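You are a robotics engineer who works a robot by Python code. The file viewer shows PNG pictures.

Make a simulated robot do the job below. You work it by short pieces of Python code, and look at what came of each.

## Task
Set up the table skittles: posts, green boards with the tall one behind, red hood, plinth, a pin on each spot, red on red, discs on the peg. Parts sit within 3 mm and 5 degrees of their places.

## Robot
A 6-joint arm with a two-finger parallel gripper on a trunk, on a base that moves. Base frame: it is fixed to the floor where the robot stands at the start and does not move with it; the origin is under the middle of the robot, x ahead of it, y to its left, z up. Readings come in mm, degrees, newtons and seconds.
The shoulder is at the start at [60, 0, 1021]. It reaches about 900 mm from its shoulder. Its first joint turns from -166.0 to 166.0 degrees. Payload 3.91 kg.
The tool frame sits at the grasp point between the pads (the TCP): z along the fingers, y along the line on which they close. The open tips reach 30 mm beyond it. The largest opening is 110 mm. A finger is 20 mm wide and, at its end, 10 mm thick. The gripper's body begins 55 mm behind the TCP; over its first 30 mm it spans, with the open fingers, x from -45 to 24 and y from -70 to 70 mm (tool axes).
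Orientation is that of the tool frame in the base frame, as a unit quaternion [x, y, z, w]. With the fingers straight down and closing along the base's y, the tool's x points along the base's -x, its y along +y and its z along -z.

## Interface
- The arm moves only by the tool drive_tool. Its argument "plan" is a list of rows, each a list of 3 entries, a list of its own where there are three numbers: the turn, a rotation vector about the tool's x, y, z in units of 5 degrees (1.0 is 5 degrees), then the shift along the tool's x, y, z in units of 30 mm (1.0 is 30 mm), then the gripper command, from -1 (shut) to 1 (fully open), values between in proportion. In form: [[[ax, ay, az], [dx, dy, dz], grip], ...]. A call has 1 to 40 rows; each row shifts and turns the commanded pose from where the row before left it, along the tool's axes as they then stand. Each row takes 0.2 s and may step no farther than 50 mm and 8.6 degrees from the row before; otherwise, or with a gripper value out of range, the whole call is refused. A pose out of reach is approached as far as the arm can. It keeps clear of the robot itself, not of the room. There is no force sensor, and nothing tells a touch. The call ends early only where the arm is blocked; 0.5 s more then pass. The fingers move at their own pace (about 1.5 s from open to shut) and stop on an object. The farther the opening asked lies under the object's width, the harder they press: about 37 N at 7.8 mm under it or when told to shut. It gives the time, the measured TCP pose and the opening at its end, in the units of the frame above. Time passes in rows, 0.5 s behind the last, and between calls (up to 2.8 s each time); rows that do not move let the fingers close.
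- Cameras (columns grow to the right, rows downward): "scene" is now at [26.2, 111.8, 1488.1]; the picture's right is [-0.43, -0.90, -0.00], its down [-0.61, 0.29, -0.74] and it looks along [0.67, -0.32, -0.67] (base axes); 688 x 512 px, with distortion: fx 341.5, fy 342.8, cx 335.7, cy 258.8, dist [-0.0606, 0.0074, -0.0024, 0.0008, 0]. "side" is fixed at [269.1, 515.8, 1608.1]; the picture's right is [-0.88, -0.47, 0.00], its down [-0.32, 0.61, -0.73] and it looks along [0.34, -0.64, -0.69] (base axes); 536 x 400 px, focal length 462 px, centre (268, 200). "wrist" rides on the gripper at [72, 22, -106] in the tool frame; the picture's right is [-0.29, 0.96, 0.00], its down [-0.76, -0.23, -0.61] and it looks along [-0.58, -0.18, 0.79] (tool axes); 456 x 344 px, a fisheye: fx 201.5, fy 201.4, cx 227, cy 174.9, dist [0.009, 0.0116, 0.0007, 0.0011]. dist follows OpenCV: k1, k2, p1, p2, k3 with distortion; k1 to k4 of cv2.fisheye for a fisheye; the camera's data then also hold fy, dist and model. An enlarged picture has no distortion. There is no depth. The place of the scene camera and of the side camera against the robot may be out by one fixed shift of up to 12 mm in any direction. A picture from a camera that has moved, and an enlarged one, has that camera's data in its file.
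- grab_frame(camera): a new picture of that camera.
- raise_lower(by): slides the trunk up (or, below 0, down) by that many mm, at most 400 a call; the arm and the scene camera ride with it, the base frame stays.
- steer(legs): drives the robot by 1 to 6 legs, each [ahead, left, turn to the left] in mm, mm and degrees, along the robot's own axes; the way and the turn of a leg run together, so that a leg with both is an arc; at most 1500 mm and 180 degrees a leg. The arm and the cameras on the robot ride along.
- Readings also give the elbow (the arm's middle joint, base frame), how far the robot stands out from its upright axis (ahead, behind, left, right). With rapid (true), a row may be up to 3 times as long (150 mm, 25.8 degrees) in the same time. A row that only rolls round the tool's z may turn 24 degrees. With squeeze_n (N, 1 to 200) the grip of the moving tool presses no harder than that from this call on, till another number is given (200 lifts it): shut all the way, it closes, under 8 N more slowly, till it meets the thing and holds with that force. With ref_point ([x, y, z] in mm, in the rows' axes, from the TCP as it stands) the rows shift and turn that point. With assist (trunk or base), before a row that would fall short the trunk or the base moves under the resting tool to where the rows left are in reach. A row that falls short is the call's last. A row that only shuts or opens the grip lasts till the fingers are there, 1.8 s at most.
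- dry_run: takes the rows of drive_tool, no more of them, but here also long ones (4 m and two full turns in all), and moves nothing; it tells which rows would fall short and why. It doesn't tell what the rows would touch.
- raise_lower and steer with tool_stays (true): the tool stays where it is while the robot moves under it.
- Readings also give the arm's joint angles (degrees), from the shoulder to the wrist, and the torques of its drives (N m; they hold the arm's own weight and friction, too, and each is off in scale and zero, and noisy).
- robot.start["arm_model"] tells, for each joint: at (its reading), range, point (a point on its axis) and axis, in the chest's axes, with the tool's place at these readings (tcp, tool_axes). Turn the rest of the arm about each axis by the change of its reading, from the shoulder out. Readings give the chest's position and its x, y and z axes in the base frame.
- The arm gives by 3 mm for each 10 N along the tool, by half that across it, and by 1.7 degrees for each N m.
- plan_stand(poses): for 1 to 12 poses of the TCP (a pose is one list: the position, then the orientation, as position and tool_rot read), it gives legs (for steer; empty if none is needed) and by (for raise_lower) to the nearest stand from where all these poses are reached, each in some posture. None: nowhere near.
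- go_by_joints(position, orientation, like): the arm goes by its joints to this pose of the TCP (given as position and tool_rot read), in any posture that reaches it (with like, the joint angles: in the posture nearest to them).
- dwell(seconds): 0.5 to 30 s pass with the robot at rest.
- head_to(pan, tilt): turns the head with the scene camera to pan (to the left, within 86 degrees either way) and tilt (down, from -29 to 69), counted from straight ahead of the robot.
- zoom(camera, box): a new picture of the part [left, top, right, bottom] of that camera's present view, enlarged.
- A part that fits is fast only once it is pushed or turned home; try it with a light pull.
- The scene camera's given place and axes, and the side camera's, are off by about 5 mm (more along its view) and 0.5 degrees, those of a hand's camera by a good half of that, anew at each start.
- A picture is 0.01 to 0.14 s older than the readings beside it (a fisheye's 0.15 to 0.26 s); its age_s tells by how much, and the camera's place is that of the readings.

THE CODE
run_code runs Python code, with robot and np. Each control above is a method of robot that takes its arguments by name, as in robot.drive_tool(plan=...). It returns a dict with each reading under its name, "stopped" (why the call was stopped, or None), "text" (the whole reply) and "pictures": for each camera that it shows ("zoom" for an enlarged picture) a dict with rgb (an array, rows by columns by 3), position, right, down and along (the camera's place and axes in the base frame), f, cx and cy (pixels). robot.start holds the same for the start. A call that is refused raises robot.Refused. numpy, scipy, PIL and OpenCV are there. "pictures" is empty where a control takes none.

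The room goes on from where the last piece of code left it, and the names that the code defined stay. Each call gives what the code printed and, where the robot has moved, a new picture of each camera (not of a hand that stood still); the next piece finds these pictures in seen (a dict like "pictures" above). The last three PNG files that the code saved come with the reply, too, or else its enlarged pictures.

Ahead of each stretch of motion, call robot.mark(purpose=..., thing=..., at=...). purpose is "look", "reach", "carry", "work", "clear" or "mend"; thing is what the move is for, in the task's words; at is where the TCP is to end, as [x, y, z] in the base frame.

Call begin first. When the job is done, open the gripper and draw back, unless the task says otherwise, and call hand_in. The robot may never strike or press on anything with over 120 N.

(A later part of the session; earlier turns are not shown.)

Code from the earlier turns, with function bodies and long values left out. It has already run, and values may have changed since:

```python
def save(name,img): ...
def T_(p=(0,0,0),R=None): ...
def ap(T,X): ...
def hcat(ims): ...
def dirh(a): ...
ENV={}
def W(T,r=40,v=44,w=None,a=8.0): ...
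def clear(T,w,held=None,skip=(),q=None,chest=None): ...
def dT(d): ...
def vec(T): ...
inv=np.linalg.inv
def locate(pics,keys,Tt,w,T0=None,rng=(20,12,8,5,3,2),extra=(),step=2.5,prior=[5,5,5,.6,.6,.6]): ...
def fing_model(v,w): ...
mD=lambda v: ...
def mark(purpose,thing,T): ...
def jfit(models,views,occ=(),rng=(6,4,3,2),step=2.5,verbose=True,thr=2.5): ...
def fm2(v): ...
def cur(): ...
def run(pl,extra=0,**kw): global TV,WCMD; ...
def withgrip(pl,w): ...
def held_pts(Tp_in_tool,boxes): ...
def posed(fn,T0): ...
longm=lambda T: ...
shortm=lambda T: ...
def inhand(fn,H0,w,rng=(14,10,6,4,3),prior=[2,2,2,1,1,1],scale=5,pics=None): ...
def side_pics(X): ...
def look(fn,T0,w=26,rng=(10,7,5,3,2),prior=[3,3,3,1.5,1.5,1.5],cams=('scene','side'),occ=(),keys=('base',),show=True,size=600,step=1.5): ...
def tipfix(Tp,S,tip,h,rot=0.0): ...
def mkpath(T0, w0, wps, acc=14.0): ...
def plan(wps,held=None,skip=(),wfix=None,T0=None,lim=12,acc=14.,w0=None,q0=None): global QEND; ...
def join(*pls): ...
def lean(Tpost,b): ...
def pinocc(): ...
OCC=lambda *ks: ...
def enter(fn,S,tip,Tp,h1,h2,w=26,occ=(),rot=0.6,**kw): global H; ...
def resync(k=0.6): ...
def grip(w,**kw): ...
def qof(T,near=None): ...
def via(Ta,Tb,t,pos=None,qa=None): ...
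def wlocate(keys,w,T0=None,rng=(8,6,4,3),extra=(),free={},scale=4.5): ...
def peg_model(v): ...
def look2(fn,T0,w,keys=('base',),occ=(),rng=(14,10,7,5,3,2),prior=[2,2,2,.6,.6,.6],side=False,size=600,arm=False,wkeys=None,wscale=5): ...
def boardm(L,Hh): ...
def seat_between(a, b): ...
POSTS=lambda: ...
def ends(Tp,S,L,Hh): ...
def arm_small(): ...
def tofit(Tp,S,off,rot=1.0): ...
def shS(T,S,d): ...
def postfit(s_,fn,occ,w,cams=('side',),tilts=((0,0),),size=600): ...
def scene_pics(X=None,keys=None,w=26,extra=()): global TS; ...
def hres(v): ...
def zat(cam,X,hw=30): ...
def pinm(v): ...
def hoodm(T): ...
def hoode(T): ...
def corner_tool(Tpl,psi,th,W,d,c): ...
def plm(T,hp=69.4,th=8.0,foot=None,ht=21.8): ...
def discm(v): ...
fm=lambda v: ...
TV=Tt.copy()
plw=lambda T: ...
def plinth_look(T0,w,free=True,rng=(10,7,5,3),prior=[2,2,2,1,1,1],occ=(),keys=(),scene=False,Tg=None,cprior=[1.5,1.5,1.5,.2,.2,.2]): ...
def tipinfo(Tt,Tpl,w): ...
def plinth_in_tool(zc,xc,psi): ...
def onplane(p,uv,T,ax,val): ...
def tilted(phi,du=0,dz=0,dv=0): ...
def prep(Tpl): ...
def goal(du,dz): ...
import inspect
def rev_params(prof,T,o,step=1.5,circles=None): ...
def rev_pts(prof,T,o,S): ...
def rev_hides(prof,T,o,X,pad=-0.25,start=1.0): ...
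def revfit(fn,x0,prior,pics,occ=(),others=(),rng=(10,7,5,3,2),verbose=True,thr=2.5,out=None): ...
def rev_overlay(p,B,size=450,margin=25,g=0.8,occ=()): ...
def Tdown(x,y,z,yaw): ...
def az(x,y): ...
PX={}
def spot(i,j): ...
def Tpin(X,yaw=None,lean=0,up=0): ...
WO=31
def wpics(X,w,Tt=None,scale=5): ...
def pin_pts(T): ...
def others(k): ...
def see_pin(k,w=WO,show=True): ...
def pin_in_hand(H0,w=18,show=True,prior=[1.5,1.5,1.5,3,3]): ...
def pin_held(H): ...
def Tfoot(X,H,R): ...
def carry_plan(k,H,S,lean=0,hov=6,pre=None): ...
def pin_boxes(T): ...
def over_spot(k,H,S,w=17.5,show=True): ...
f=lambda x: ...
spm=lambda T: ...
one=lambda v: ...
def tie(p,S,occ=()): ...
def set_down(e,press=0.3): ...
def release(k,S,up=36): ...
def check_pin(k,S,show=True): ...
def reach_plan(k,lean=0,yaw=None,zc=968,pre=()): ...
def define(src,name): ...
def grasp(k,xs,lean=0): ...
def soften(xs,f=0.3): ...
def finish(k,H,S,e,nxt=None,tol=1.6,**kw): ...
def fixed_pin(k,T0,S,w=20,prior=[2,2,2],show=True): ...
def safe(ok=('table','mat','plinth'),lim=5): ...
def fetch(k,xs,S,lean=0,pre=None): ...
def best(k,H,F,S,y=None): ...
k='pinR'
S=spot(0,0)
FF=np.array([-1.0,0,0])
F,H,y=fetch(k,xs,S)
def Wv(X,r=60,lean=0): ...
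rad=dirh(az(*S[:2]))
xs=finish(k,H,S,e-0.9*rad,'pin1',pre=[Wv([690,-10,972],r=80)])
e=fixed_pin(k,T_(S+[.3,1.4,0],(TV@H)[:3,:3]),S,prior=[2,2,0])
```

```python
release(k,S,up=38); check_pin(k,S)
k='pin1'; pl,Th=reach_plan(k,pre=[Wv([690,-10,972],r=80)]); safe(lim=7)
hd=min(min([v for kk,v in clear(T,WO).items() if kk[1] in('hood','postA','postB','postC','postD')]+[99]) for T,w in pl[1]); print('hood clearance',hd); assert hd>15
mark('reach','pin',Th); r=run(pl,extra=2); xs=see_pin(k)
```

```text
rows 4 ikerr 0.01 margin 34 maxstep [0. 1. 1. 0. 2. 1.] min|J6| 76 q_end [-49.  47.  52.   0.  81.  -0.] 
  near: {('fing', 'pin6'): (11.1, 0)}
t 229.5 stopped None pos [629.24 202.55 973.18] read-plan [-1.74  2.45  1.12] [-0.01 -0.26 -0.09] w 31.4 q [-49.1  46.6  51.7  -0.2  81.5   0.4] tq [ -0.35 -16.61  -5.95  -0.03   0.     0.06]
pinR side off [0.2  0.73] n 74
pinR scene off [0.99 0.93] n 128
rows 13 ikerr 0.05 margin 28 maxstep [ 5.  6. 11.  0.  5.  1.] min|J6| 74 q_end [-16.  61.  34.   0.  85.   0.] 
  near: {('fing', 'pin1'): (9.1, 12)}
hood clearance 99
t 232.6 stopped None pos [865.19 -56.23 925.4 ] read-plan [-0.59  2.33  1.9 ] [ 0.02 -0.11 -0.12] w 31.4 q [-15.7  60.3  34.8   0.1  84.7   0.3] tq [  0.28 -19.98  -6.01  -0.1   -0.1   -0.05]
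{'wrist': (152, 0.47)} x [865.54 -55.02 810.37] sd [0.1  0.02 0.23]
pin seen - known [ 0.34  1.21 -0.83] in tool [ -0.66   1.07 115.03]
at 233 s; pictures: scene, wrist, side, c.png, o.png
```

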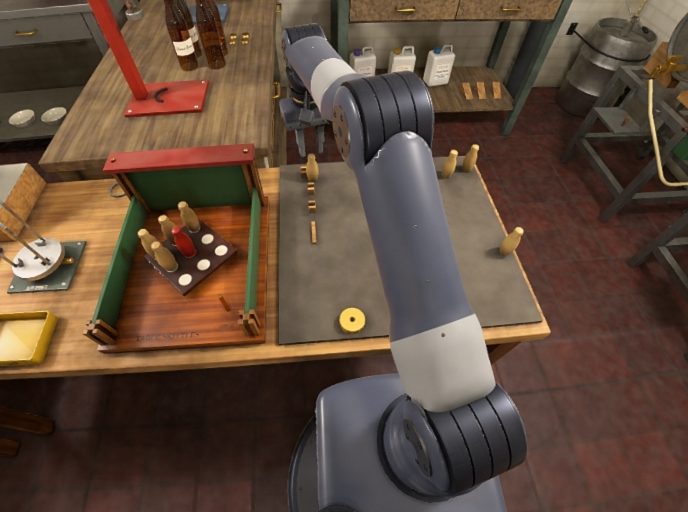

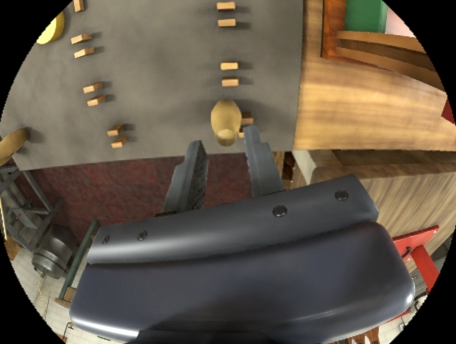

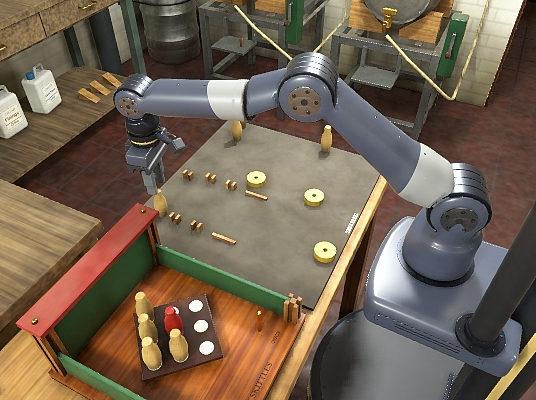

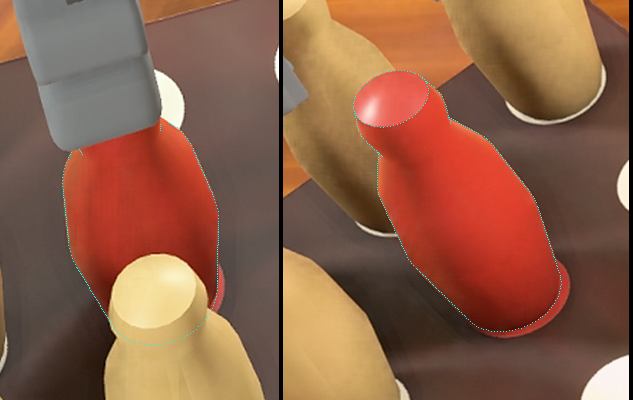

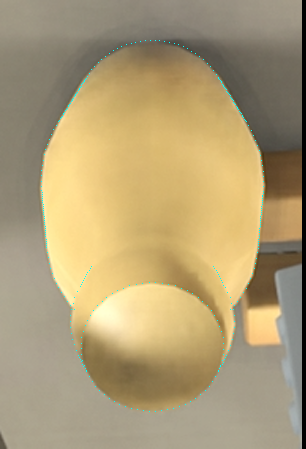

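```python
S=spot(0,-1); pre=[([PX[k][0],PX[k][1],872],36),([672,-50,906],75)]
F,H,y=fetch(k,xs,S,pre=pre); e=best(k,H,F,S,y)
```

```text
rows 3 ikerr 0.03 margin 30 maxstep [0. 1. 1. 0. 1. 0.] min|J6| 81 q_end [-16.  62.  37.   0.  81.   0.] 
  near: {}
t 234.1 stopped None pos [865.62 -55.33 901.17] read-plan [-0.62  1.33  3.23] [ 0.    0.   -0.12] w 17.5 q [-15.8  61.6  36.5   0.   81.9   0.3] tq [ -0.17 -19.67  -5.91  -0.07  -0.01   0.  ]
{'wrist': (111, 0.45)} x [-0.31  0.4  -0.13 -0.08  0.2 ] sd [0.2  0.05 0.35 0.06 0.12]
head in tool [ 0.19  0.47 21.73] foot in tool [ 0.45  0.44 90.93] tilt 0.2
rows 15 ikerr 0.01 margin 28 maxstep [ 5.  7. 11.  0.  4.  0.] min|J6| 75 q_end [-44.  48.  55.   0.  77.   0.] 
  near: {('held', 'table'): (9.0, 0), ('held', 'mat'): (3.3, 0), ('held', 'racks'): (-0.5, 0), ('held', 'plinth'): (5.5, 14)}
Traceback (most recent call last):
  File "code133", line 2, in <module>
    F,H,y=fetch(k,xs,S,pre=pre); e=best(k,H,F,S,y)
          ~~~~~^^^^^^^^^^^^^^^^
  File "code127", line 5, in fetch
    H=grasp(k,soften(xs),lean); pl,Th=carry_plan(k,H,S+FF,hov=5.5,lean=lean,pre=pre); safe()
                                                                                      ~~~~^^
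  File "code127", line 3, in safe
    bad={k:v for k,v in WORST.items() if v[0]<lim and not(k[0]=='held' and k[1] in ok)}; assert not bad and IKERR<0.3,(bad,IKERR)
                                                                                                ^^^^^^^^^^^^^^^^^^^^^
AssertionError: ({('held', 'racks'): (-0.5, 0)}, np.float64(0.012057730460715281))
at 234 s; pictures: scene, wrist, side, 1444_zoom.png
```

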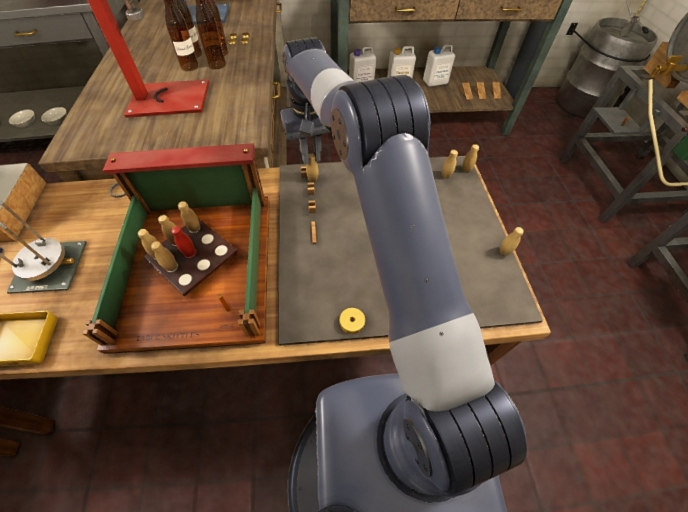

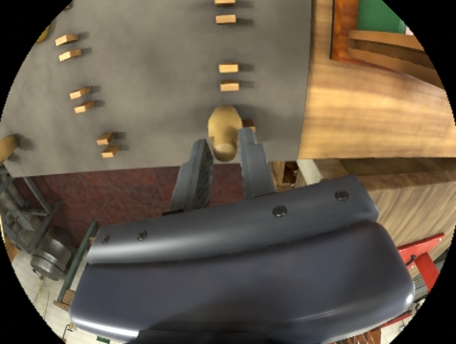

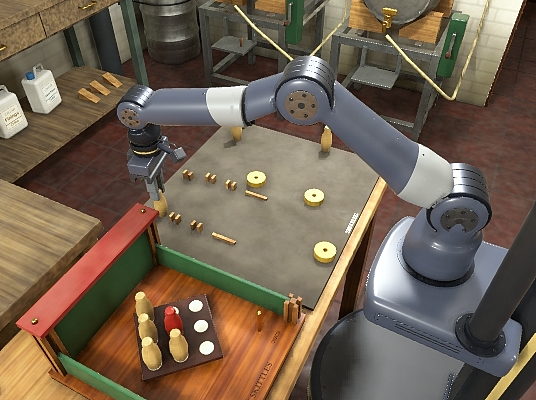

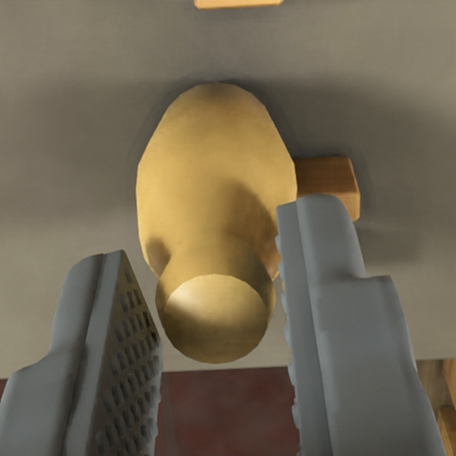

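```python
H=pin_in_hand(inv(TV)@T_(PX[k]),show=False)
for b in ENV['racks']: print(b[0][:3,3].round(1),b[1])
pl,Th=carry_plan(k,H,S+FF,hov=5.5,pre=pre)
for T,w in pl[1][:6]: print(ap(T,H[:3,3]).round(1),{kk:vv for kk,vv in clear(T,18,pin_held(H),(k,)).items() if vv<20})
pa=zat('side',PX[k]+[20,0,10],25); pb=zat('scene',PX[k]+[20,0,10],30); save('o.png',hcat([pa['rgb'],pb['rgb']]))
```

```text
{'wrist': (111, 0.44)} x [ 0.3   0.05 -0.21 -0.1   0.21] sd [0.21 0.05 0.35 0.06 0.12]
head in tool [ 0.16  0.41 21.94] foot in tool [ 0.43  0.36 91.14] tilt 0.2
[753.2 -54.2 821.9] [ 3.6   8.   11.25]
[770.5 -54.2 821.9] [ 3.6   8.   11.25]
[ 758.3 -213.   821.9] [ 3.6   8.   11.25]
[ 775.7 -213.   821.9] [ 3.6   8.   11.25]
[813.1 -52.2 821.9] [ 3.6   8.   11.25]
[830.4 -52.2 821.9] [ 3.6   8.   11.25]
[ 818.3 -211.5  821.9] [ 3.6   8.   11.25]
[ 835.6 -211.5  821.9] [ 3.6   8.   11.25]
[872.9 -35.6 821.9] [ 3.6   8.   11.25]
[890.2 -35.6 821.9] [ 3.6   8.   11.25]
[ 878.1 -195.2  821.9] [ 3.6   8.   11.25]
[ 895.5 -195.2  821.9] [ 3.6   8.   11.25]
rows 15 ikerr 0.01 margin 28 maxstep [ 5.  7. 11.  0.  4.  0.] min|J6| 75 q_end [-44.  48.  55.   0.  77.   0.] 
  near: {('held', 'table'): (8.8, 0), ('held', 'mat'): (3.1, 0), ('held', 'racks'): (-0.4, 0), ('held', 'plinth'): (5.5, 14)}
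[865.2 -56.3 817.8] {('held', 'table'): 12.2, ('held', 'mat'): 6.5, ('held', 'racks'): 0.1}
[865.2 -56.3 838. ] {('held', 'racks'): 5.1}
[852.7 -55.8 868.2] {}
[816.  -54.6 880.7] {}
[777.4 -53.4 887.5] {}
[738.7 -52.  894.3] {}
at 234 s; pictures: o.png
```

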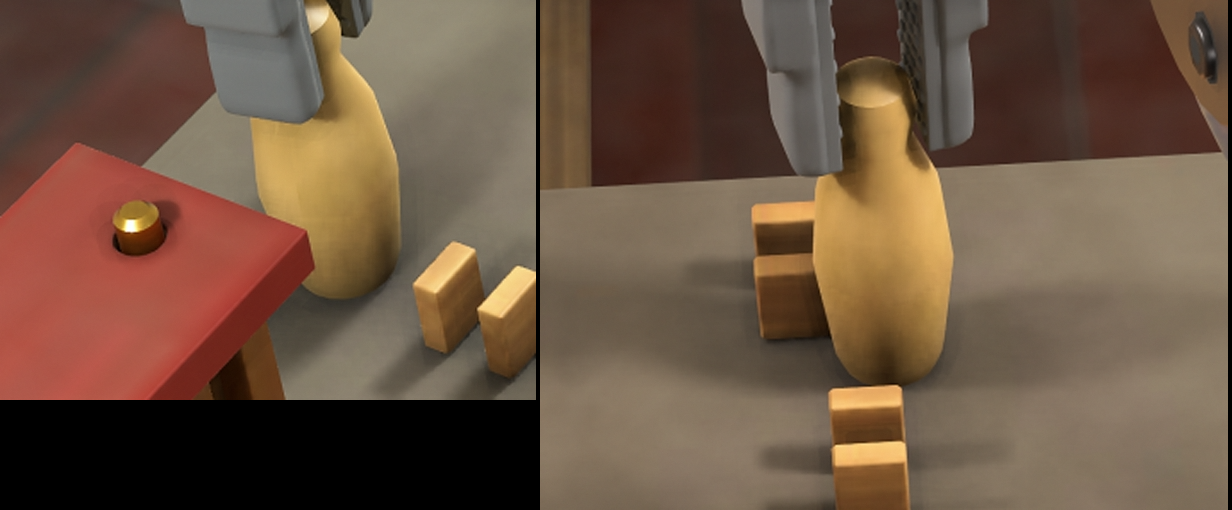

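```python
pre=[([PX[k][0]-5,PX[k][1]-9,872],30),([672,-52,906],75)]
pl,Th=carry_plan(k,H,S+FF,hov=5.5,pre=pre); safe(ok=('table','mat','plinth','racks'))
mark('carry','pin',Th); r=run(pl,extra=2); F,H,Tt,y=over_spot(k,H,S); e=best(k,H,F,S,y)
```

```text
rows 15 ikerr 0.01 margin 29 maxstep [ 5.  7. 11.  0.  4.  1.] min|J6| 75 q_end [-44.  48.  55.   0.  77.   0.] 
  near: {('held', 'table'): (8.8, 0), ('held', 'mat'): (3.1, 0), ('held', 'racks'): (0.1, 0), ('held', 'plinth'): (5.5, 14)}
t 237.6 stopped None pos [661.22 170.78 941.46] read-plan [-2.22  2.22  0.34] [-0.11 -0.04 -0.18] w 17.5 q [-44.7  48.   55.2   0.   76.6   0.6] tq [  0.29 -18.39  -6.05  -0.04   0.01   0.01]
{'w:plinth': (696, 0.48)}
  cam w [-0.06 -1.3   3.69 -0.11  0.06  0.45] sd [0.63 0.57 0.39 0.19 0.14 0.11]
tool - plan [ 0.09  1.9  -3.41] [ 0.34  0.06 -0.32]
{'wrist': (76, 0.38)} x [ 0.02 -0.03  0.06  0.04 -0.04] sd [0.14 0.04 0.23 0.08 0.14]
foot - spot (hand cam) [-0.94  2.49  2.15] tilt 0.3 foot in tool [ 0.35  0.36 91.09]
{'side': (58, 0.31)} x [ 0.65 -1.46  0.  ] sd [0.12 0.1  0.  ]
foot - spot (side cam) [-0.3   1.02  2.15]
two-view estimate [-1.42  2.01  4.03] disagreement [-0.3   0.27]
at 238 s; pictures: scene, wrist, side, o.png
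```

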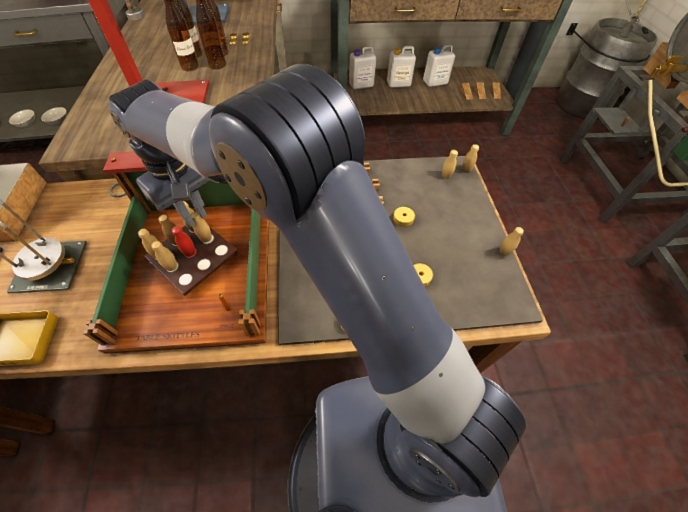

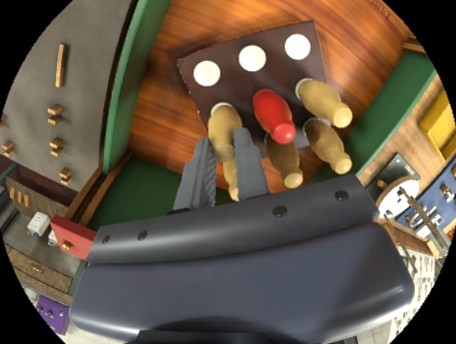

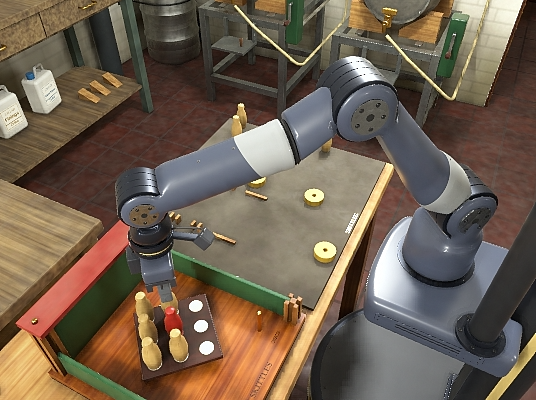

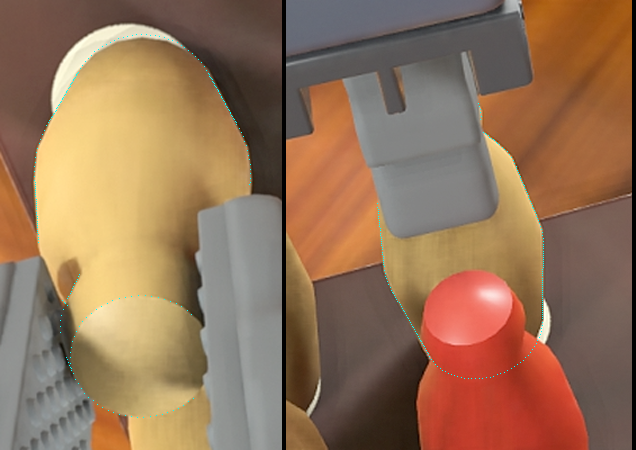

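```python
rad=dirh(az(*S[:2])); xs=finish(k,H,S,e-0.5*rad,'pin5',tol=1.8)
```

```text
t 238.5 stopped None pos [663.   169.12 936.63] read-plan [-2.7   3.08  0.37] [ 0.04 -0.11 -0.18] w 17.5 q [-44.4  48.3  55.4   0.   76.1   0.4] tq [ -0.94 -16.6   -4.86  -0.02   0.01   0.11]
{'w:plinth': (711, 0.53)}
  cam w [-0.68 -0.4   2.34 -0.23  0.09  0.49] sd [0.62 0.55 0.39 0.18 0.14 0.11]
tool - plan [ 0.21  1.88 -1.61] [ 0.43 -0.04 -0.33]
{'wrist': (76, 0.37)} x [-0.04 -0.01  0.03 -0.04  0.09] sd [0.14 0.05 0.23 0.08 0.14]
foot - spot (hand cam) [ 1.    0.83 -0.85] tilt 0.3 foot in tool [ 0.51  0.34 91.06]
{'side': (57, 0.28)} x [ 0.36 -1.08  0.  ] sd [0.12 0.1  0.  ]
foot - spot (side cam) [ 1.36 -0.24 -0.85]
rows 4 ikerr 0.01 margin 34 maxstep [0. 1. 1. 0. 2. 1.] min|J6| 76 q_end [-44.  46.  52.   0.  81.  -0.] 
  near: {}
t 240.1 stopped None pos [663.   169.12 974.63] read-plan [-0.8   2.68  1.97] [-0.11 -0.04 -0.18] w 31.7 q [-44.4  46.4  52.   -0.1  81.4   0.4] tq [ -0.22 -16.62  -6.18  -0.12   0.07   0.02]
pin1 side off [0.85 0.04] n 90
pin1 scene off [1.69 0.27] n 128
rows 19 ikerr 0.02 margin 34 maxstep [6. 4. 7. 0. 3. 2.] min|J6| 62 q_end [35. 31. 88.  0. 62. -0.] 
  near: {('fing', 'pin5'): (9.1, 18)}
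t 245.0 stopped None pos [ 619.74 -477.89  925.4 ] read-plan [-2.54  2.59  1.1 ] [ 0.08 -0.14 -0.14] w 31.7 q [34.2 30.2 88.2  0.1 61.6  0.3] tq [ -0.64 -12.52  -4.67  -0.05  -0.06   0.04]
{'wrist': (144, 0.37)} x [ 620.95 -477.68  812.27] sd [0.07 0.08 0.22]
pin seen - known [1.21 0.21 1.07] in tool [ -0.88   0.86 113.13]
at 245 s; pictures: scene, wrist, side, c.png, o.png
```

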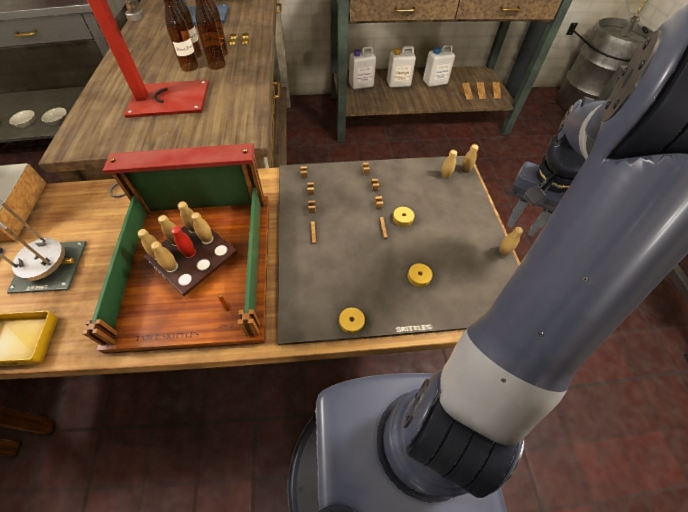

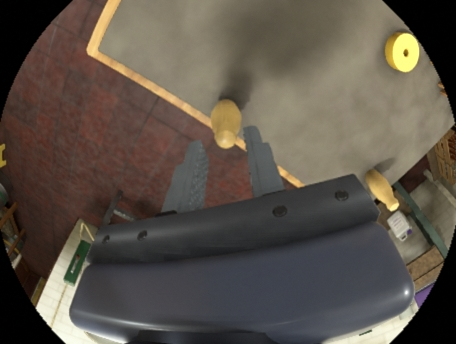

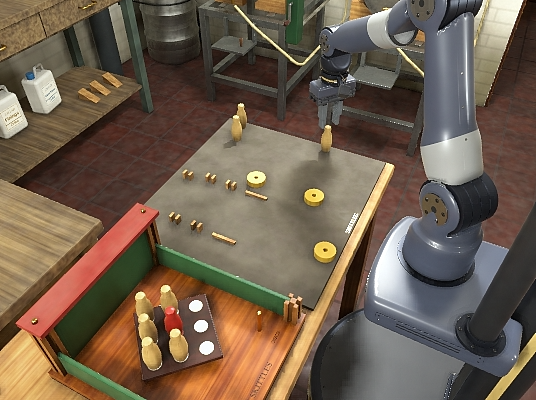

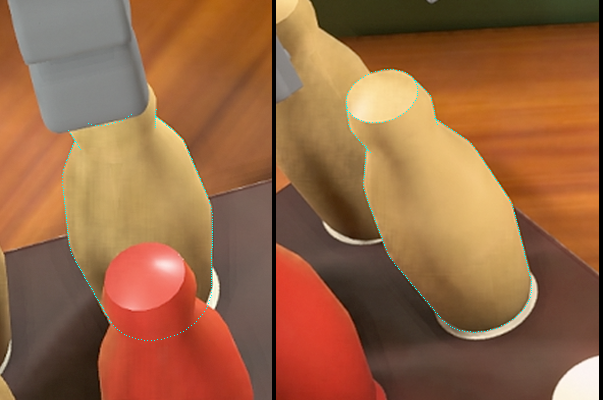

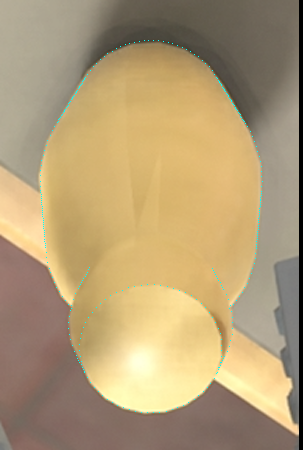

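```python
k='pin5'; S=spot(-1,1); F,H,y=fetch(k,xs,S); e=best(k,H,F,S,y)
```

```text
rows 3 ikerr 0.04 margin 53 maxstep [0. 1. 1. 0. 2. 0.] min|J6| 58 q_end [34. 33. 89.  0. 58.  0.] 
  near: {}
t 246.6 stopped None pos [ 620.81 -477.89  903.07] read-plan [-0.41  2.59  1.53] [ 0.11 -0.03 -0.14] w 17.6 q [34.  32.4 89.2  0.1 58.4  0.5] tq [  1.03 -12.2   -3.47  -0.06   0.02  -0.07]
{'wrist': (100, 0.34)} x [ 1.03 -0.26  0.1  -0.83  1.03] sd [0.13 0.2  0.38 0.13 0.1 ]
head in tool [-1.    0.37 21.5 ] foot in tool [-0.54 -1.16 90.68] tilt 1.3
rows 22 ikerr 0.01 margin 38 maxstep [7. 5. 7. 0. 5. 1.] min|J6| 58 q_end [-54.  42.  67.  -0.  72.   0.] 
  near: {('held', 'table'): (8.7, 0), ('held', 'mat'): (3.0, 0), ('held', 'plinth'): (5.2, 21)}
t 252.1 stopped None pos [560.83 200.35 941.  ] read-plan [-0.83  2.05  2.5 ] [ 0.1  -0.2   0.05] w 17.6 q [-54.4  41.3  66.5   0.   71.9   0.4] tq [  0.15 -15.72  -5.21   0.07   0.03  -0.07]
{'w:plinth': (520, 0.37)}
  cam w [ 0.65  0.1   3.86 -0.14 -0.33  0.02] sd [0.7  0.73 0.44 0.2  0.18 0.09]
tool - plan [ 1.78  2.59 -1.54] [-0.11 -0.26 -0.22]
{'wrist': (70, 0.25)} x [-0.04  0.02  0.06 -0.07 -0.09] sd [0.09 0.12 0.23 0.12 0.11]
foot - spot (hand cam) [1.26 2.48 4.03] tilt 1.6 foot in tool [-0.64 -1.17 90.62]
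{'side': (44, 0.36)} x [ 0.42 -2.39  0.  ] sd [0.12 0.14 0.  ]
foot - spot (side cam) [1.68 0.09 4.03]
two-view estimate [0.44 1.54 6.92] disagreement [-0.22  0.51]
at 252 s; pictures: scene, wrist, side, o.png
```

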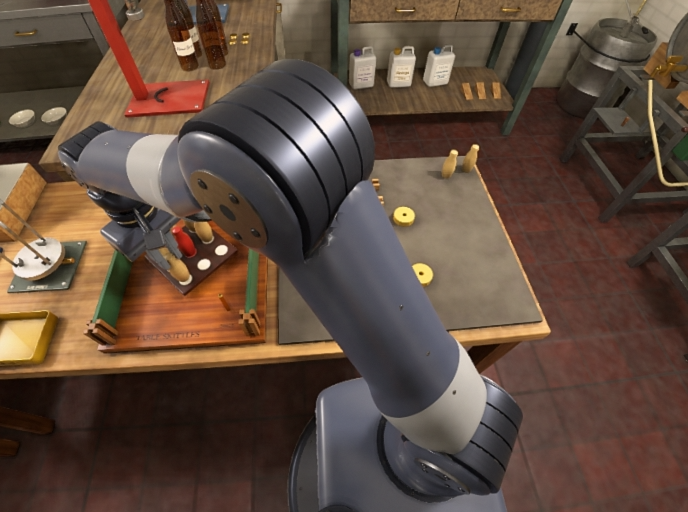

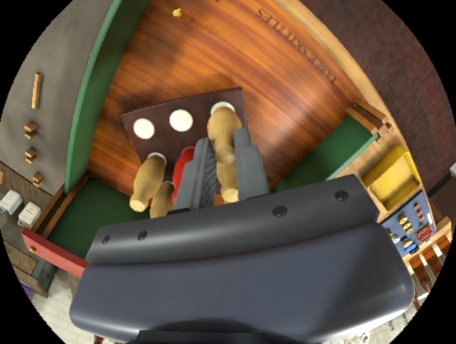

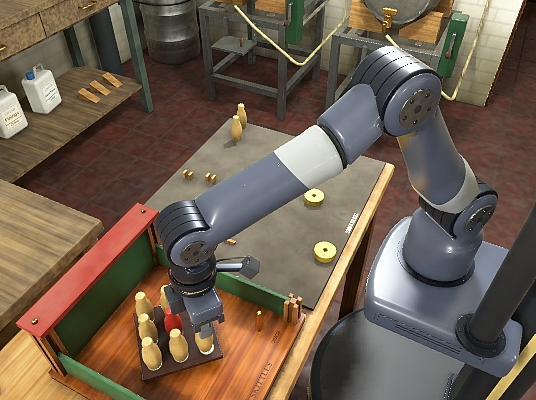

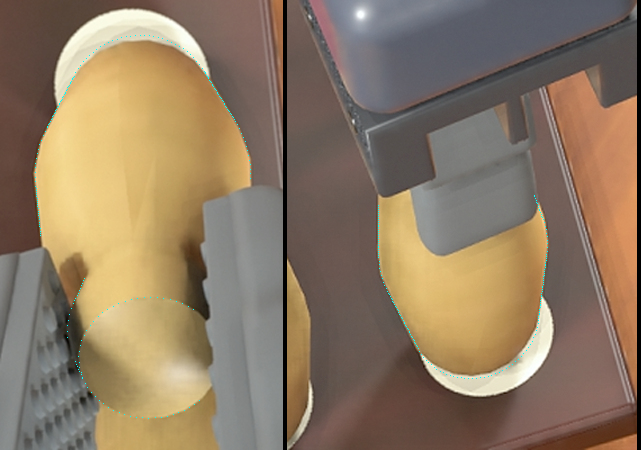

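```python
e2=fixed_pin(k,T_(S+e,(TV@H)[:3,:3]),S); assert np.abs(e2-e).max()<1.8; e=(e+e2)/2
rad=dirh(az(*S[:2])); xs=finish(k,H,S,e-0.4*rad,'pin2',tol=1.8)
```

```text
{'side': (43, 0.56), 'scene': (83, 0.46)} x [ 0.68 -1.06 -0.69] sd [0.04 0.04 0.12]
foot - spot (fixed cams) [1.12 0.48 6.23]
t 252.8 stopped None pos [560.28 199.67 933.62] read-plan [0.02 1.03 3.28] [ 0.   -0.26  0.05] w 17.6 q [-54.5  41.5  67.3  -0.1  70.9   0.5] tq [ -0.91 -12.79  -4.41   0.11   0.01   0.03]
{'w:plinth': (512, 0.38)}
  cam w [ 0.62  1.    2.02 -0.05 -0.53 -0.06] sd [0.68 0.72 0.44 0.19 0.18 0.09]
tool - plan [2.03 1.35 0.74] [-0.33 -0.32 -0.28]
{'wrist': (72, 0.24)} x [ 0.01  0.03  0.04 -0.02  0.01] sd [0.09 0.12 0.23 0.12 0.1 ]
foot - spot (hand cam) [ 1.05  0.21 -1.02] tilt 1.8 foot in tool [-0.64 -1.17 90.58]
{'side': (44, 0.34)} x [-0.72 -1.19  0.  ] sd [0.12 0.14 0.  ]
foot - spot (side cam) [ 0.33 -0.98 -1.02]
rows 4 ikerr 0.01 margin 39 maxstep [0. 1. 1. 0. 2. 0.] min|J6| 71 q_end [-54.  40.  64.   0.  76.   0.] 
  near: {}
t 254.4 stopped None pos [560.28 199.67 971.62] read-plan [-2.28  1.53  1.48] [ 0.   -0.26  0.05] w 31.7 q [-54.5  39.3  64.4  -0.2  76.1   0.5] tq [ -0.23 -14.92  -5.78  -0.04   0.09  -0.04]
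pin5 side off [ 0.12 -0.32] n 90
pin5 scene off [0.94 0.06] n 130
rows 20 ikerr 0.02 margin 28 maxstep [5. 5. 9. 0. 4. 1.] min|J6| 70 q_end [16. 61. 35.  0. 84.  0.] 
  near: {('fing', 'pin2'): (9.1, 19)}
t 259.3 stopped None pos [ 863.75 -402.12  925.4 ] read-plan [0.35 0.82 4.4 ] [ 0.23 -0.03  0.27] w 31.7 q [15.9 60.1 34.9  0.2 85.   0. ] tq [  0.22 -20.32  -5.7    0.01  -0.02   0.  ]
{'wrist': (149, 0.34)} x [ 863.3  -401.92  808.97] sd [0.09 0.06 0.23]
pin seen - known [-0.46  0.2  -2.23] in tool [  0.49   0.06 116.43]
at 259 s; pictures: scene, wrist, side, c.png, o.png
```

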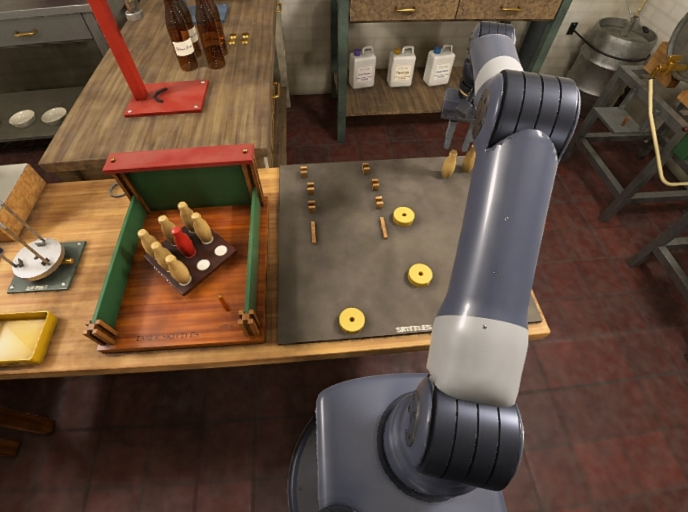

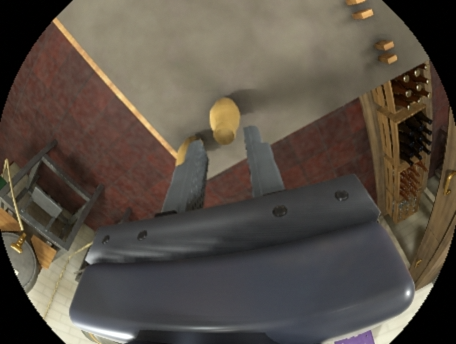

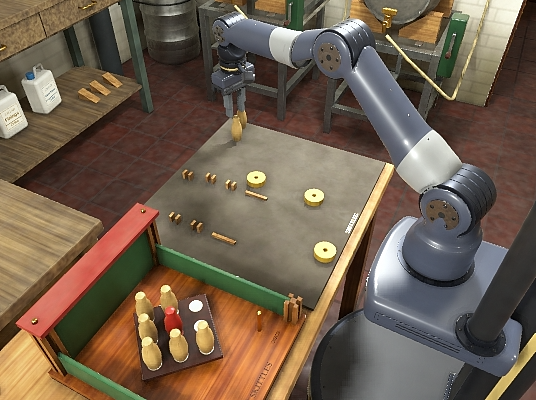

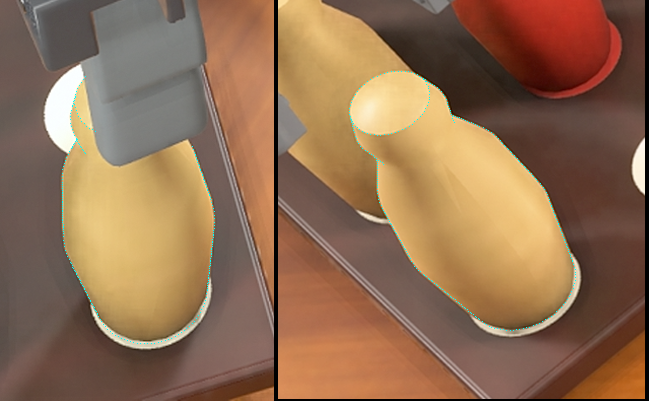

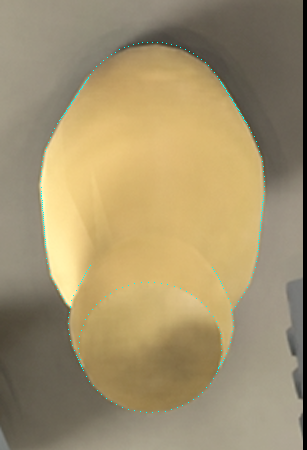

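```python
define(inspect.getsource(finish).replace("press=0.8","press=0.3"),'finish4')
k='pin2'; S=spot(-1,0); F,H,y=fetch(k,xs,S); e=best(k,H,F,S,y); e2=fixed_pin(k,T_(S+e,(TV@H)[:3,:3]),S)
```

```text
rows 3 ikerr 0.04 margin 30 maxstep [0. 1. 1. 0. 2. 0.] min|J6| 81 q_end [16. 61. 38.  0. 81.  0.] 
  near: {}
t 260.7 stopped None pos [ 863.29 -401.94  899.77] read-plan [0.31 0.64 2.83] [ 0.18 -0.37  0.15] w 17.7 q [15.9 60.7 38.3  0.3 80.5 -0.1] tq [  0.75 -19.57  -6.33  -0.06   0.07   0.04]
{'wrist': (105, 0.6)} x [ 0.63 -0.06  1.21 -0.1   0.28] sd [0.21 0.17 0.39 0.12 0.14]
head in tool [-0.62  0.11 20.39] foot in tool [-0.33 -0.1  89.59] tilt 0.3
rows 21 ikerr 0.04 margin 25 maxstep [6. 6. 9. 0. 4. 1.] min|J6| 71 q_end [-49.  41.  68.  -0.  71.   0.] 
  near: {('held', 'table'): (9.0, 0), ('held', 'mat'): (3.3, 0), ('held', 'plinth'): (5.4, 20)}
t 266.0 stopped None pos [595.35 168.46 939.91] read-plan [-2.55  1.54  1.39] [ 0.26 -0.01 -0.03] w 17.2 q [-49.5  40.7  68.    0.1  71.    0.3] tq [  0.6  -15.25  -5.59  -0.03   0.07  -0.02]
{'w:plinth': (349, 0.24)}
  cam w [ 0.11 -0.63  2.92 -0.06 -0.05  0.18] sd [0.95 0.73 0.31 0.2  0.22 0.11]
tool - plan [-0.11  1.54 -1.93] [ 0.09 -0.01 -0.17]
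{'wrist': (72, 0.41)} x [ 0.21  0.29 -0.03 -0.27  0.29] sd [0.12 0.1  0.23 0.11 0.13]
foot - spot (hand cam) [-1.12  1.54  3.55] tilt 0.6 foot in tool [-0.2  -0.17 89.61]
{'side': (57, 0.42)} x [-0.18 -0.97  0.  ] sd [0.1  0.11 0.  ]
foot - spot (side cam) [-1.3   0.56  3.55]
two-view estimate [-1.62  1.19  4.64] disagreement [0.3  0.25]
{'side': (64, 0.49), 'scene': (93, 0.36)} x [ 0.23 -0.58 -0.16] sd [0.04 0.03 0.1 ]
foot - spot (fixed cams) [-1.4   0.61  4.48]
at 266 s; pictures: scene, wrist, side, o.png
```

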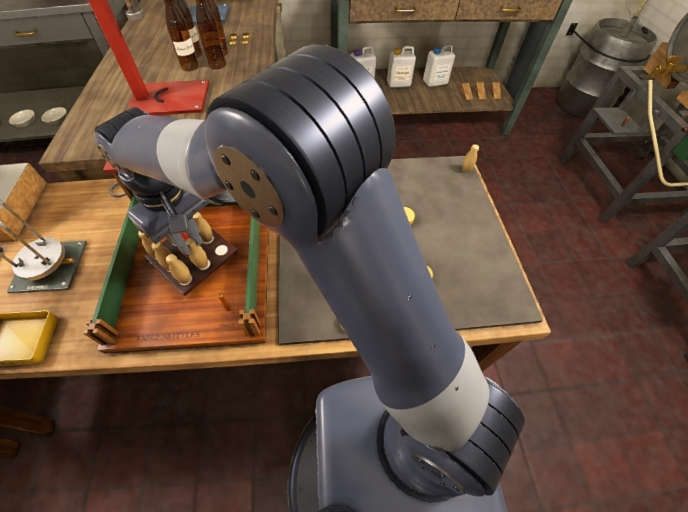

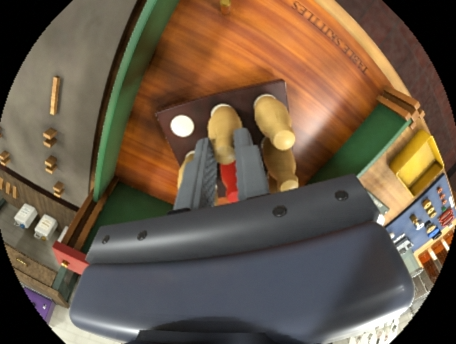

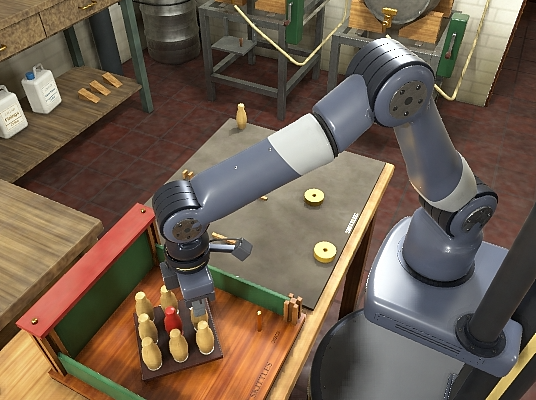

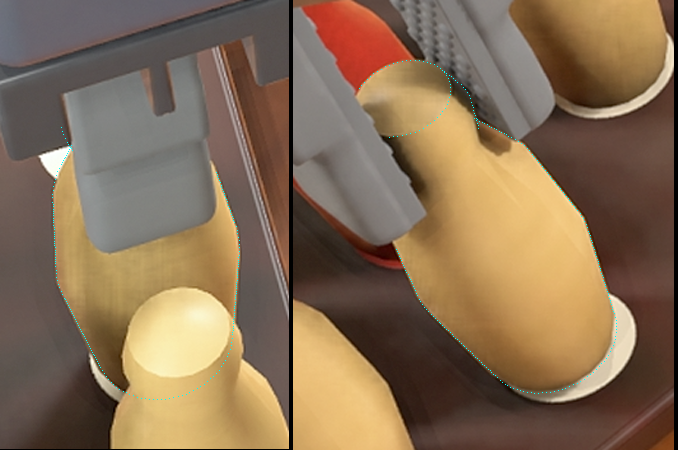

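```python
e=(e+e2)/2; rad=dirh(az(*S[:2])); xs=finish(k,H,S,e-0.3*rad,'pin3',tol=1.8,lean=10)
```

```text
t 266.6 stopped None pos [597.06 167.79 935.04] read-plan [-1.66  1.51  1.16] [ 0.2  -0.16 -0.03] w 17.2 q [-49.2  41.2  67.9   0.   70.6   0.1] tq [ -0.46 -14.21  -4.69   0.14  -0.16   0.08]
{'w:plinth': (349, 0.25)}
  cam w [-0.54  0.41  1.74 -0.09 -0.1   0.15] sd [0.93 0.72 0.31 0.2  0.22 0.11]
tool - plan [ 0.88  0.95 -0.43] [ 0.05 -0.07 -0.18]
{'wrist': (72, 0.36)} x [ 0.01 -0.01 -0.02  0.01  0.03] sd [0.12 0.1  0.23 0.11 0.13]
foot - spot (hand cam) [1.66 0.2  0.16] tilt 0.7 foot in tool [-0.17 -0.18 89.63]
{'side': (57, 0.31)} x [-0.39 -0.59  0.  ] sd [0.1  0.11 0.  ]
foot - spot (side cam) [ 1.27 -0.39  0.16]
rows 4 ikerr 0.01 margin 39 maxstep [0. 1. 1. 0. 2. 0.] min|J6| 71 q_end [-49.  39.  65.   0.  76.  -0.] 
  near: {('fing', 'pin5'): (11.4, 0)}
t 268.2 stopped None pos [597.06 167.79 973.04] read-plan [-0.96  2.61  1.36] [ 0.15 -0.06 -0.03] w 31.2 q [-49.2  39.   64.8   0.   76.    0.1] tq [  0.23 -15.32  -5.49   0.03  -0.01   0.01]
pin2 side off [ 1.2  -0.34] n 80
pin2 scene off [1.95 0.01] n 129
rows 20 ikerr 0.05 margin 34 maxstep [5. 5. 9. 0. 3. 1.] min|J6| 65 q_end [21. 60. 36.  0. 74. -0.] 
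  near: {('fing', 'pin3'): (8.8, 19)}
t 273.6 stopped None pos [ 879.37 -459.99  925.08] read-plan [-1.57  1.09  0.32] [ 0.11 -0.16  0.21] w 31.2 q [20.3 59.  38.2  0.2 72.5  0.1] tq [ -0.32 -20.13  -5.83  -0.02  -0.22   0.05]
{'wrist': (145, 0.51)} x [ 884.15 -461.37  812.85] sd [0.13 0.08 0.22]
pin seen - known [ 1.36 -0.12  1.65] in tool [ 14.6    0.36 111.39]
at 274 s; pictures: scene, wrist, side, c.png, o.png
```

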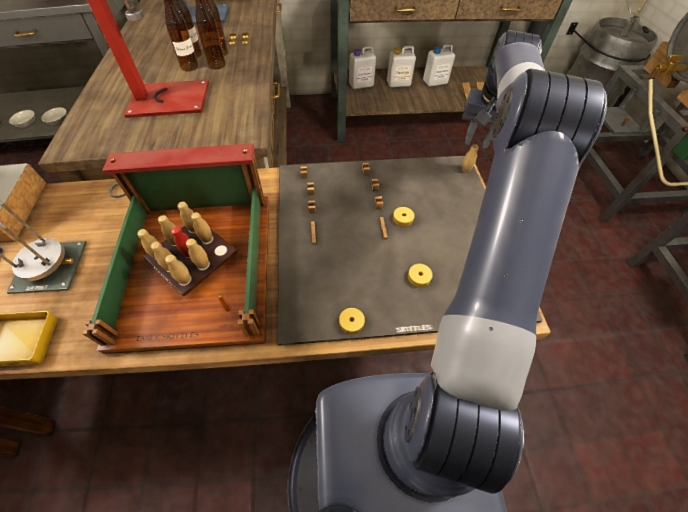

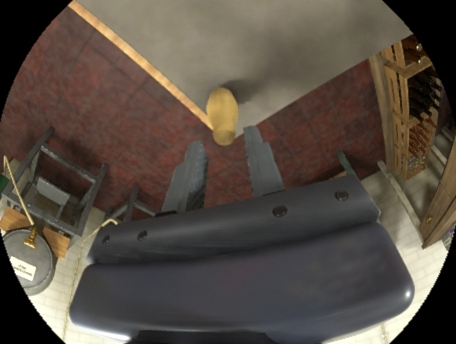

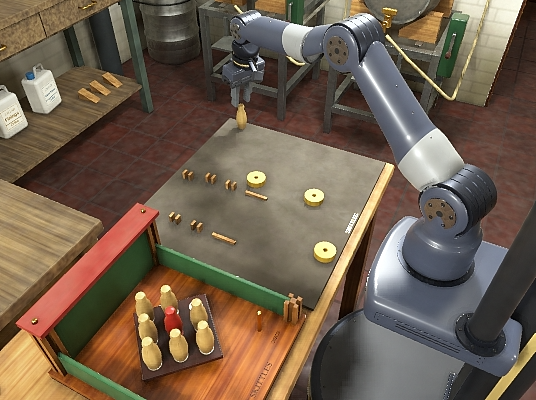

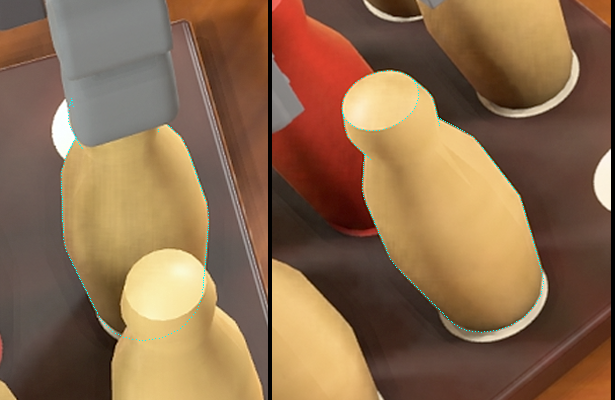

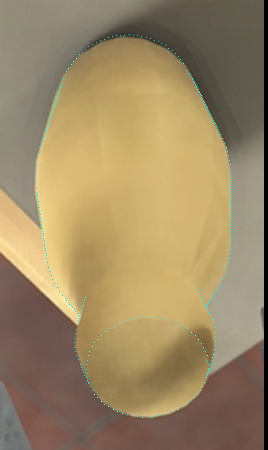

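```python
k='pin3'; S=spot(-1,-1); FF=np.array([-0.3,-0.6,0]); F,H,y=fetch(k,xs,S,lean=10); e=best(k,H,F,S,y); e2=fixed_pin(k,T_(S+e,(TV@H)[:3,:3]),S)
```

```text
rows 3 ikerr 0.03 margin 35 maxstep [0. 1. 1. 0. 1. 0.] min|J6| 71 q_end [20. 61. 38. -0. 71.  0.] 
  near: {}
t 274.9 stopped None pos [ 880.7  -460.21  903.33] read-plan [-1.1   1.41  1.07] [ 0.11 -0.16  0.21] w 17.7 q [20.3 60.6 39.   0.2 70.2  0. ] tq [  0.61 -20.26  -5.74   0.05  -0.15  -0.01]
{'wrist': (123, 0.61)} x [-0.62  0.55 -0.34 -0.52 -0.11] sd [0.22 0.18 0.3  0.13 0.14]
head in tool [ 0.92  0.3  21.79] foot in tool [12.61 -0.25 89.99] tilt 0.5
rows 21 ikerr 0.02 margin 32 maxstep [6. 6. 9. 0. 4. 2.] min|J6| 57 q_end [-44.  36.  77.  -0.  57.   0.] 
  near: {('held', 'table'): (9.0, 0), ('held', 'mat'): (3.3, 0), ('held', 'plinth'): (5.4, 20)}
t 280.2 stopped None pos [627.42 134.52 941.13] read-plan [-2.72  0.18  0.67] [-0.44 -0.08  0.01] w 17.6 q [-44.4  35.4  77.1  -0.5  57.5   0.7] tq [  0.38 -14.1   -5.43  -0.03  -0.21  -0.04]
{'w:plinth': (406, 0.61)}
  cam w [ 0.25 -0.2   1.91 -0.22  0.09 -0.23] sd [0.97 0.62 0.47 0.19 0.22 0.13]
tool - plan [-0.14  1.29 -0.72] [ 0.01 -0.26  0.21]
{'wrist': (87, 0.33)} x [0.26 0.22 0.05 0.07 0.54] sd [0.14 0.11 0.2  0.13 0.15]
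foot - spot (hand cam) [-0.48  0.49  4.84] tilt 0.7 foot in tool [13.06 -0.09 89.86]
{'side': (48, 0.33)} x [-0.09 -1.57  0.  ] sd [0.16 0.16 0.  ]
foot - spot (side cam) [-0.57 -1.08  4.84]
two-view estimate [-1.31 -0.09  6.54] disagreement [0.14 0.27]
{'side': (63, 0.38), 'scene': (66, 0.4)} x [ 1.17 -1.56 -2.38] sd [0.04 0.04 0.17]
foot - spot (fixed cams) [-0.14 -1.66  4.16]
at 280 s; pictures: scene, wrist, side, o.png
```

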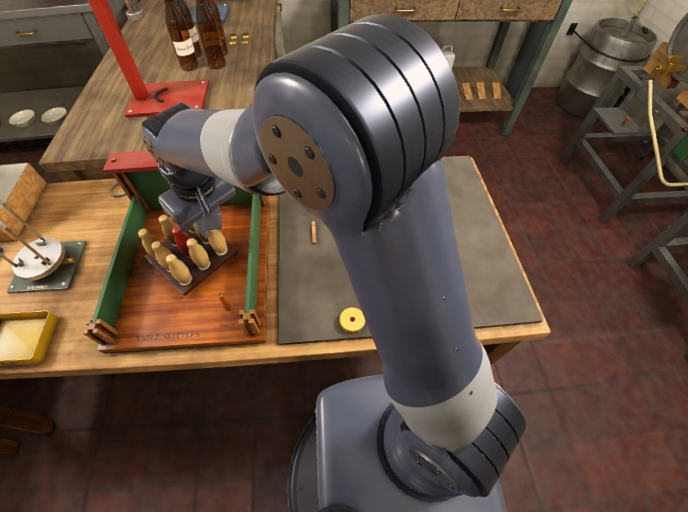

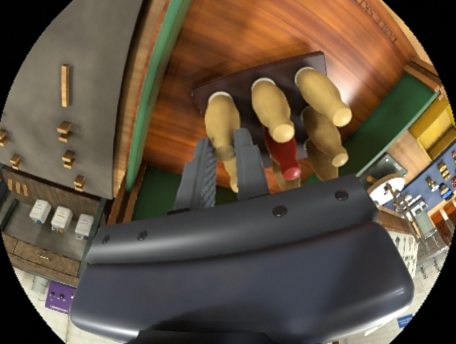

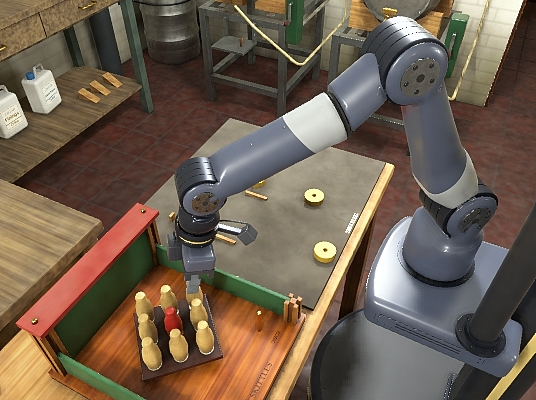

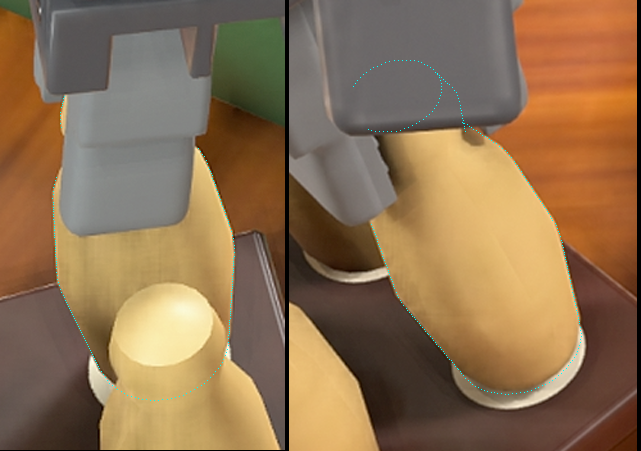

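```python
r=set_down(np.array([-0.8,-0.5,5.4]),press=0.4); F,H1,Tt1,y=over_spot(k,H,S); e=best(k,H1,F,S,y)
e2=fixed_pin(k,T_(S+[0,0,0],(TV@H)[:3,:3]),S,prior=[2,2,.5],show=False)
```

```text
t 280.9 stopped None pos [628.22 135.02 935.33] read-plan [-1.02  1.78  3.27] [-0.02 -0.16 -0.08] w 17.6 q [-44.3  35.9  77.1  -0.4  56.9   0.6] tq [  0.68 -13.03  -4.08   0.05  -0.11  -0.1 ]
{'w:plinth': (413, 0.69)}
  cam w [-0.72  0.2   1.51 -0.06 -0.05 -0.22] sd [0.95 0.61 0.47 0.2  0.22 0.12]
tool - plan [1.07 0.79 0.81] [-0.15 -0.15  0.11]
{'wrist': (87, 0.33)} x [-0.   -0.02 -0.01  0.01  0.03] sd [0.14 0.11 0.2  0.13 0.15]
foot - spot (hand cam) [1.35 0.2  0.55] tilt 0.8 foot in tool [13.1  -0.11 89.87]
{'side': (55, 0.35)} x [-0.03 -0.82  0.  ] sd [0.13 0.14 0.  ]
foot - spot (side cam) [ 1.32 -0.62  0.55]
two-view estimate [ 0.92 -0.1   1.44] disagreement [0.05 0.14]
{'side': (67, 0.44), 'scene': (60, 0.37)} x [ 1.4  -0.72  0.37] sd [0.04 0.04 0.17]
foot - spot (fixed cams) [ 1.4  -0.72  0.37]
at 281 s; pictures: scene, wrist, side, o.png
```

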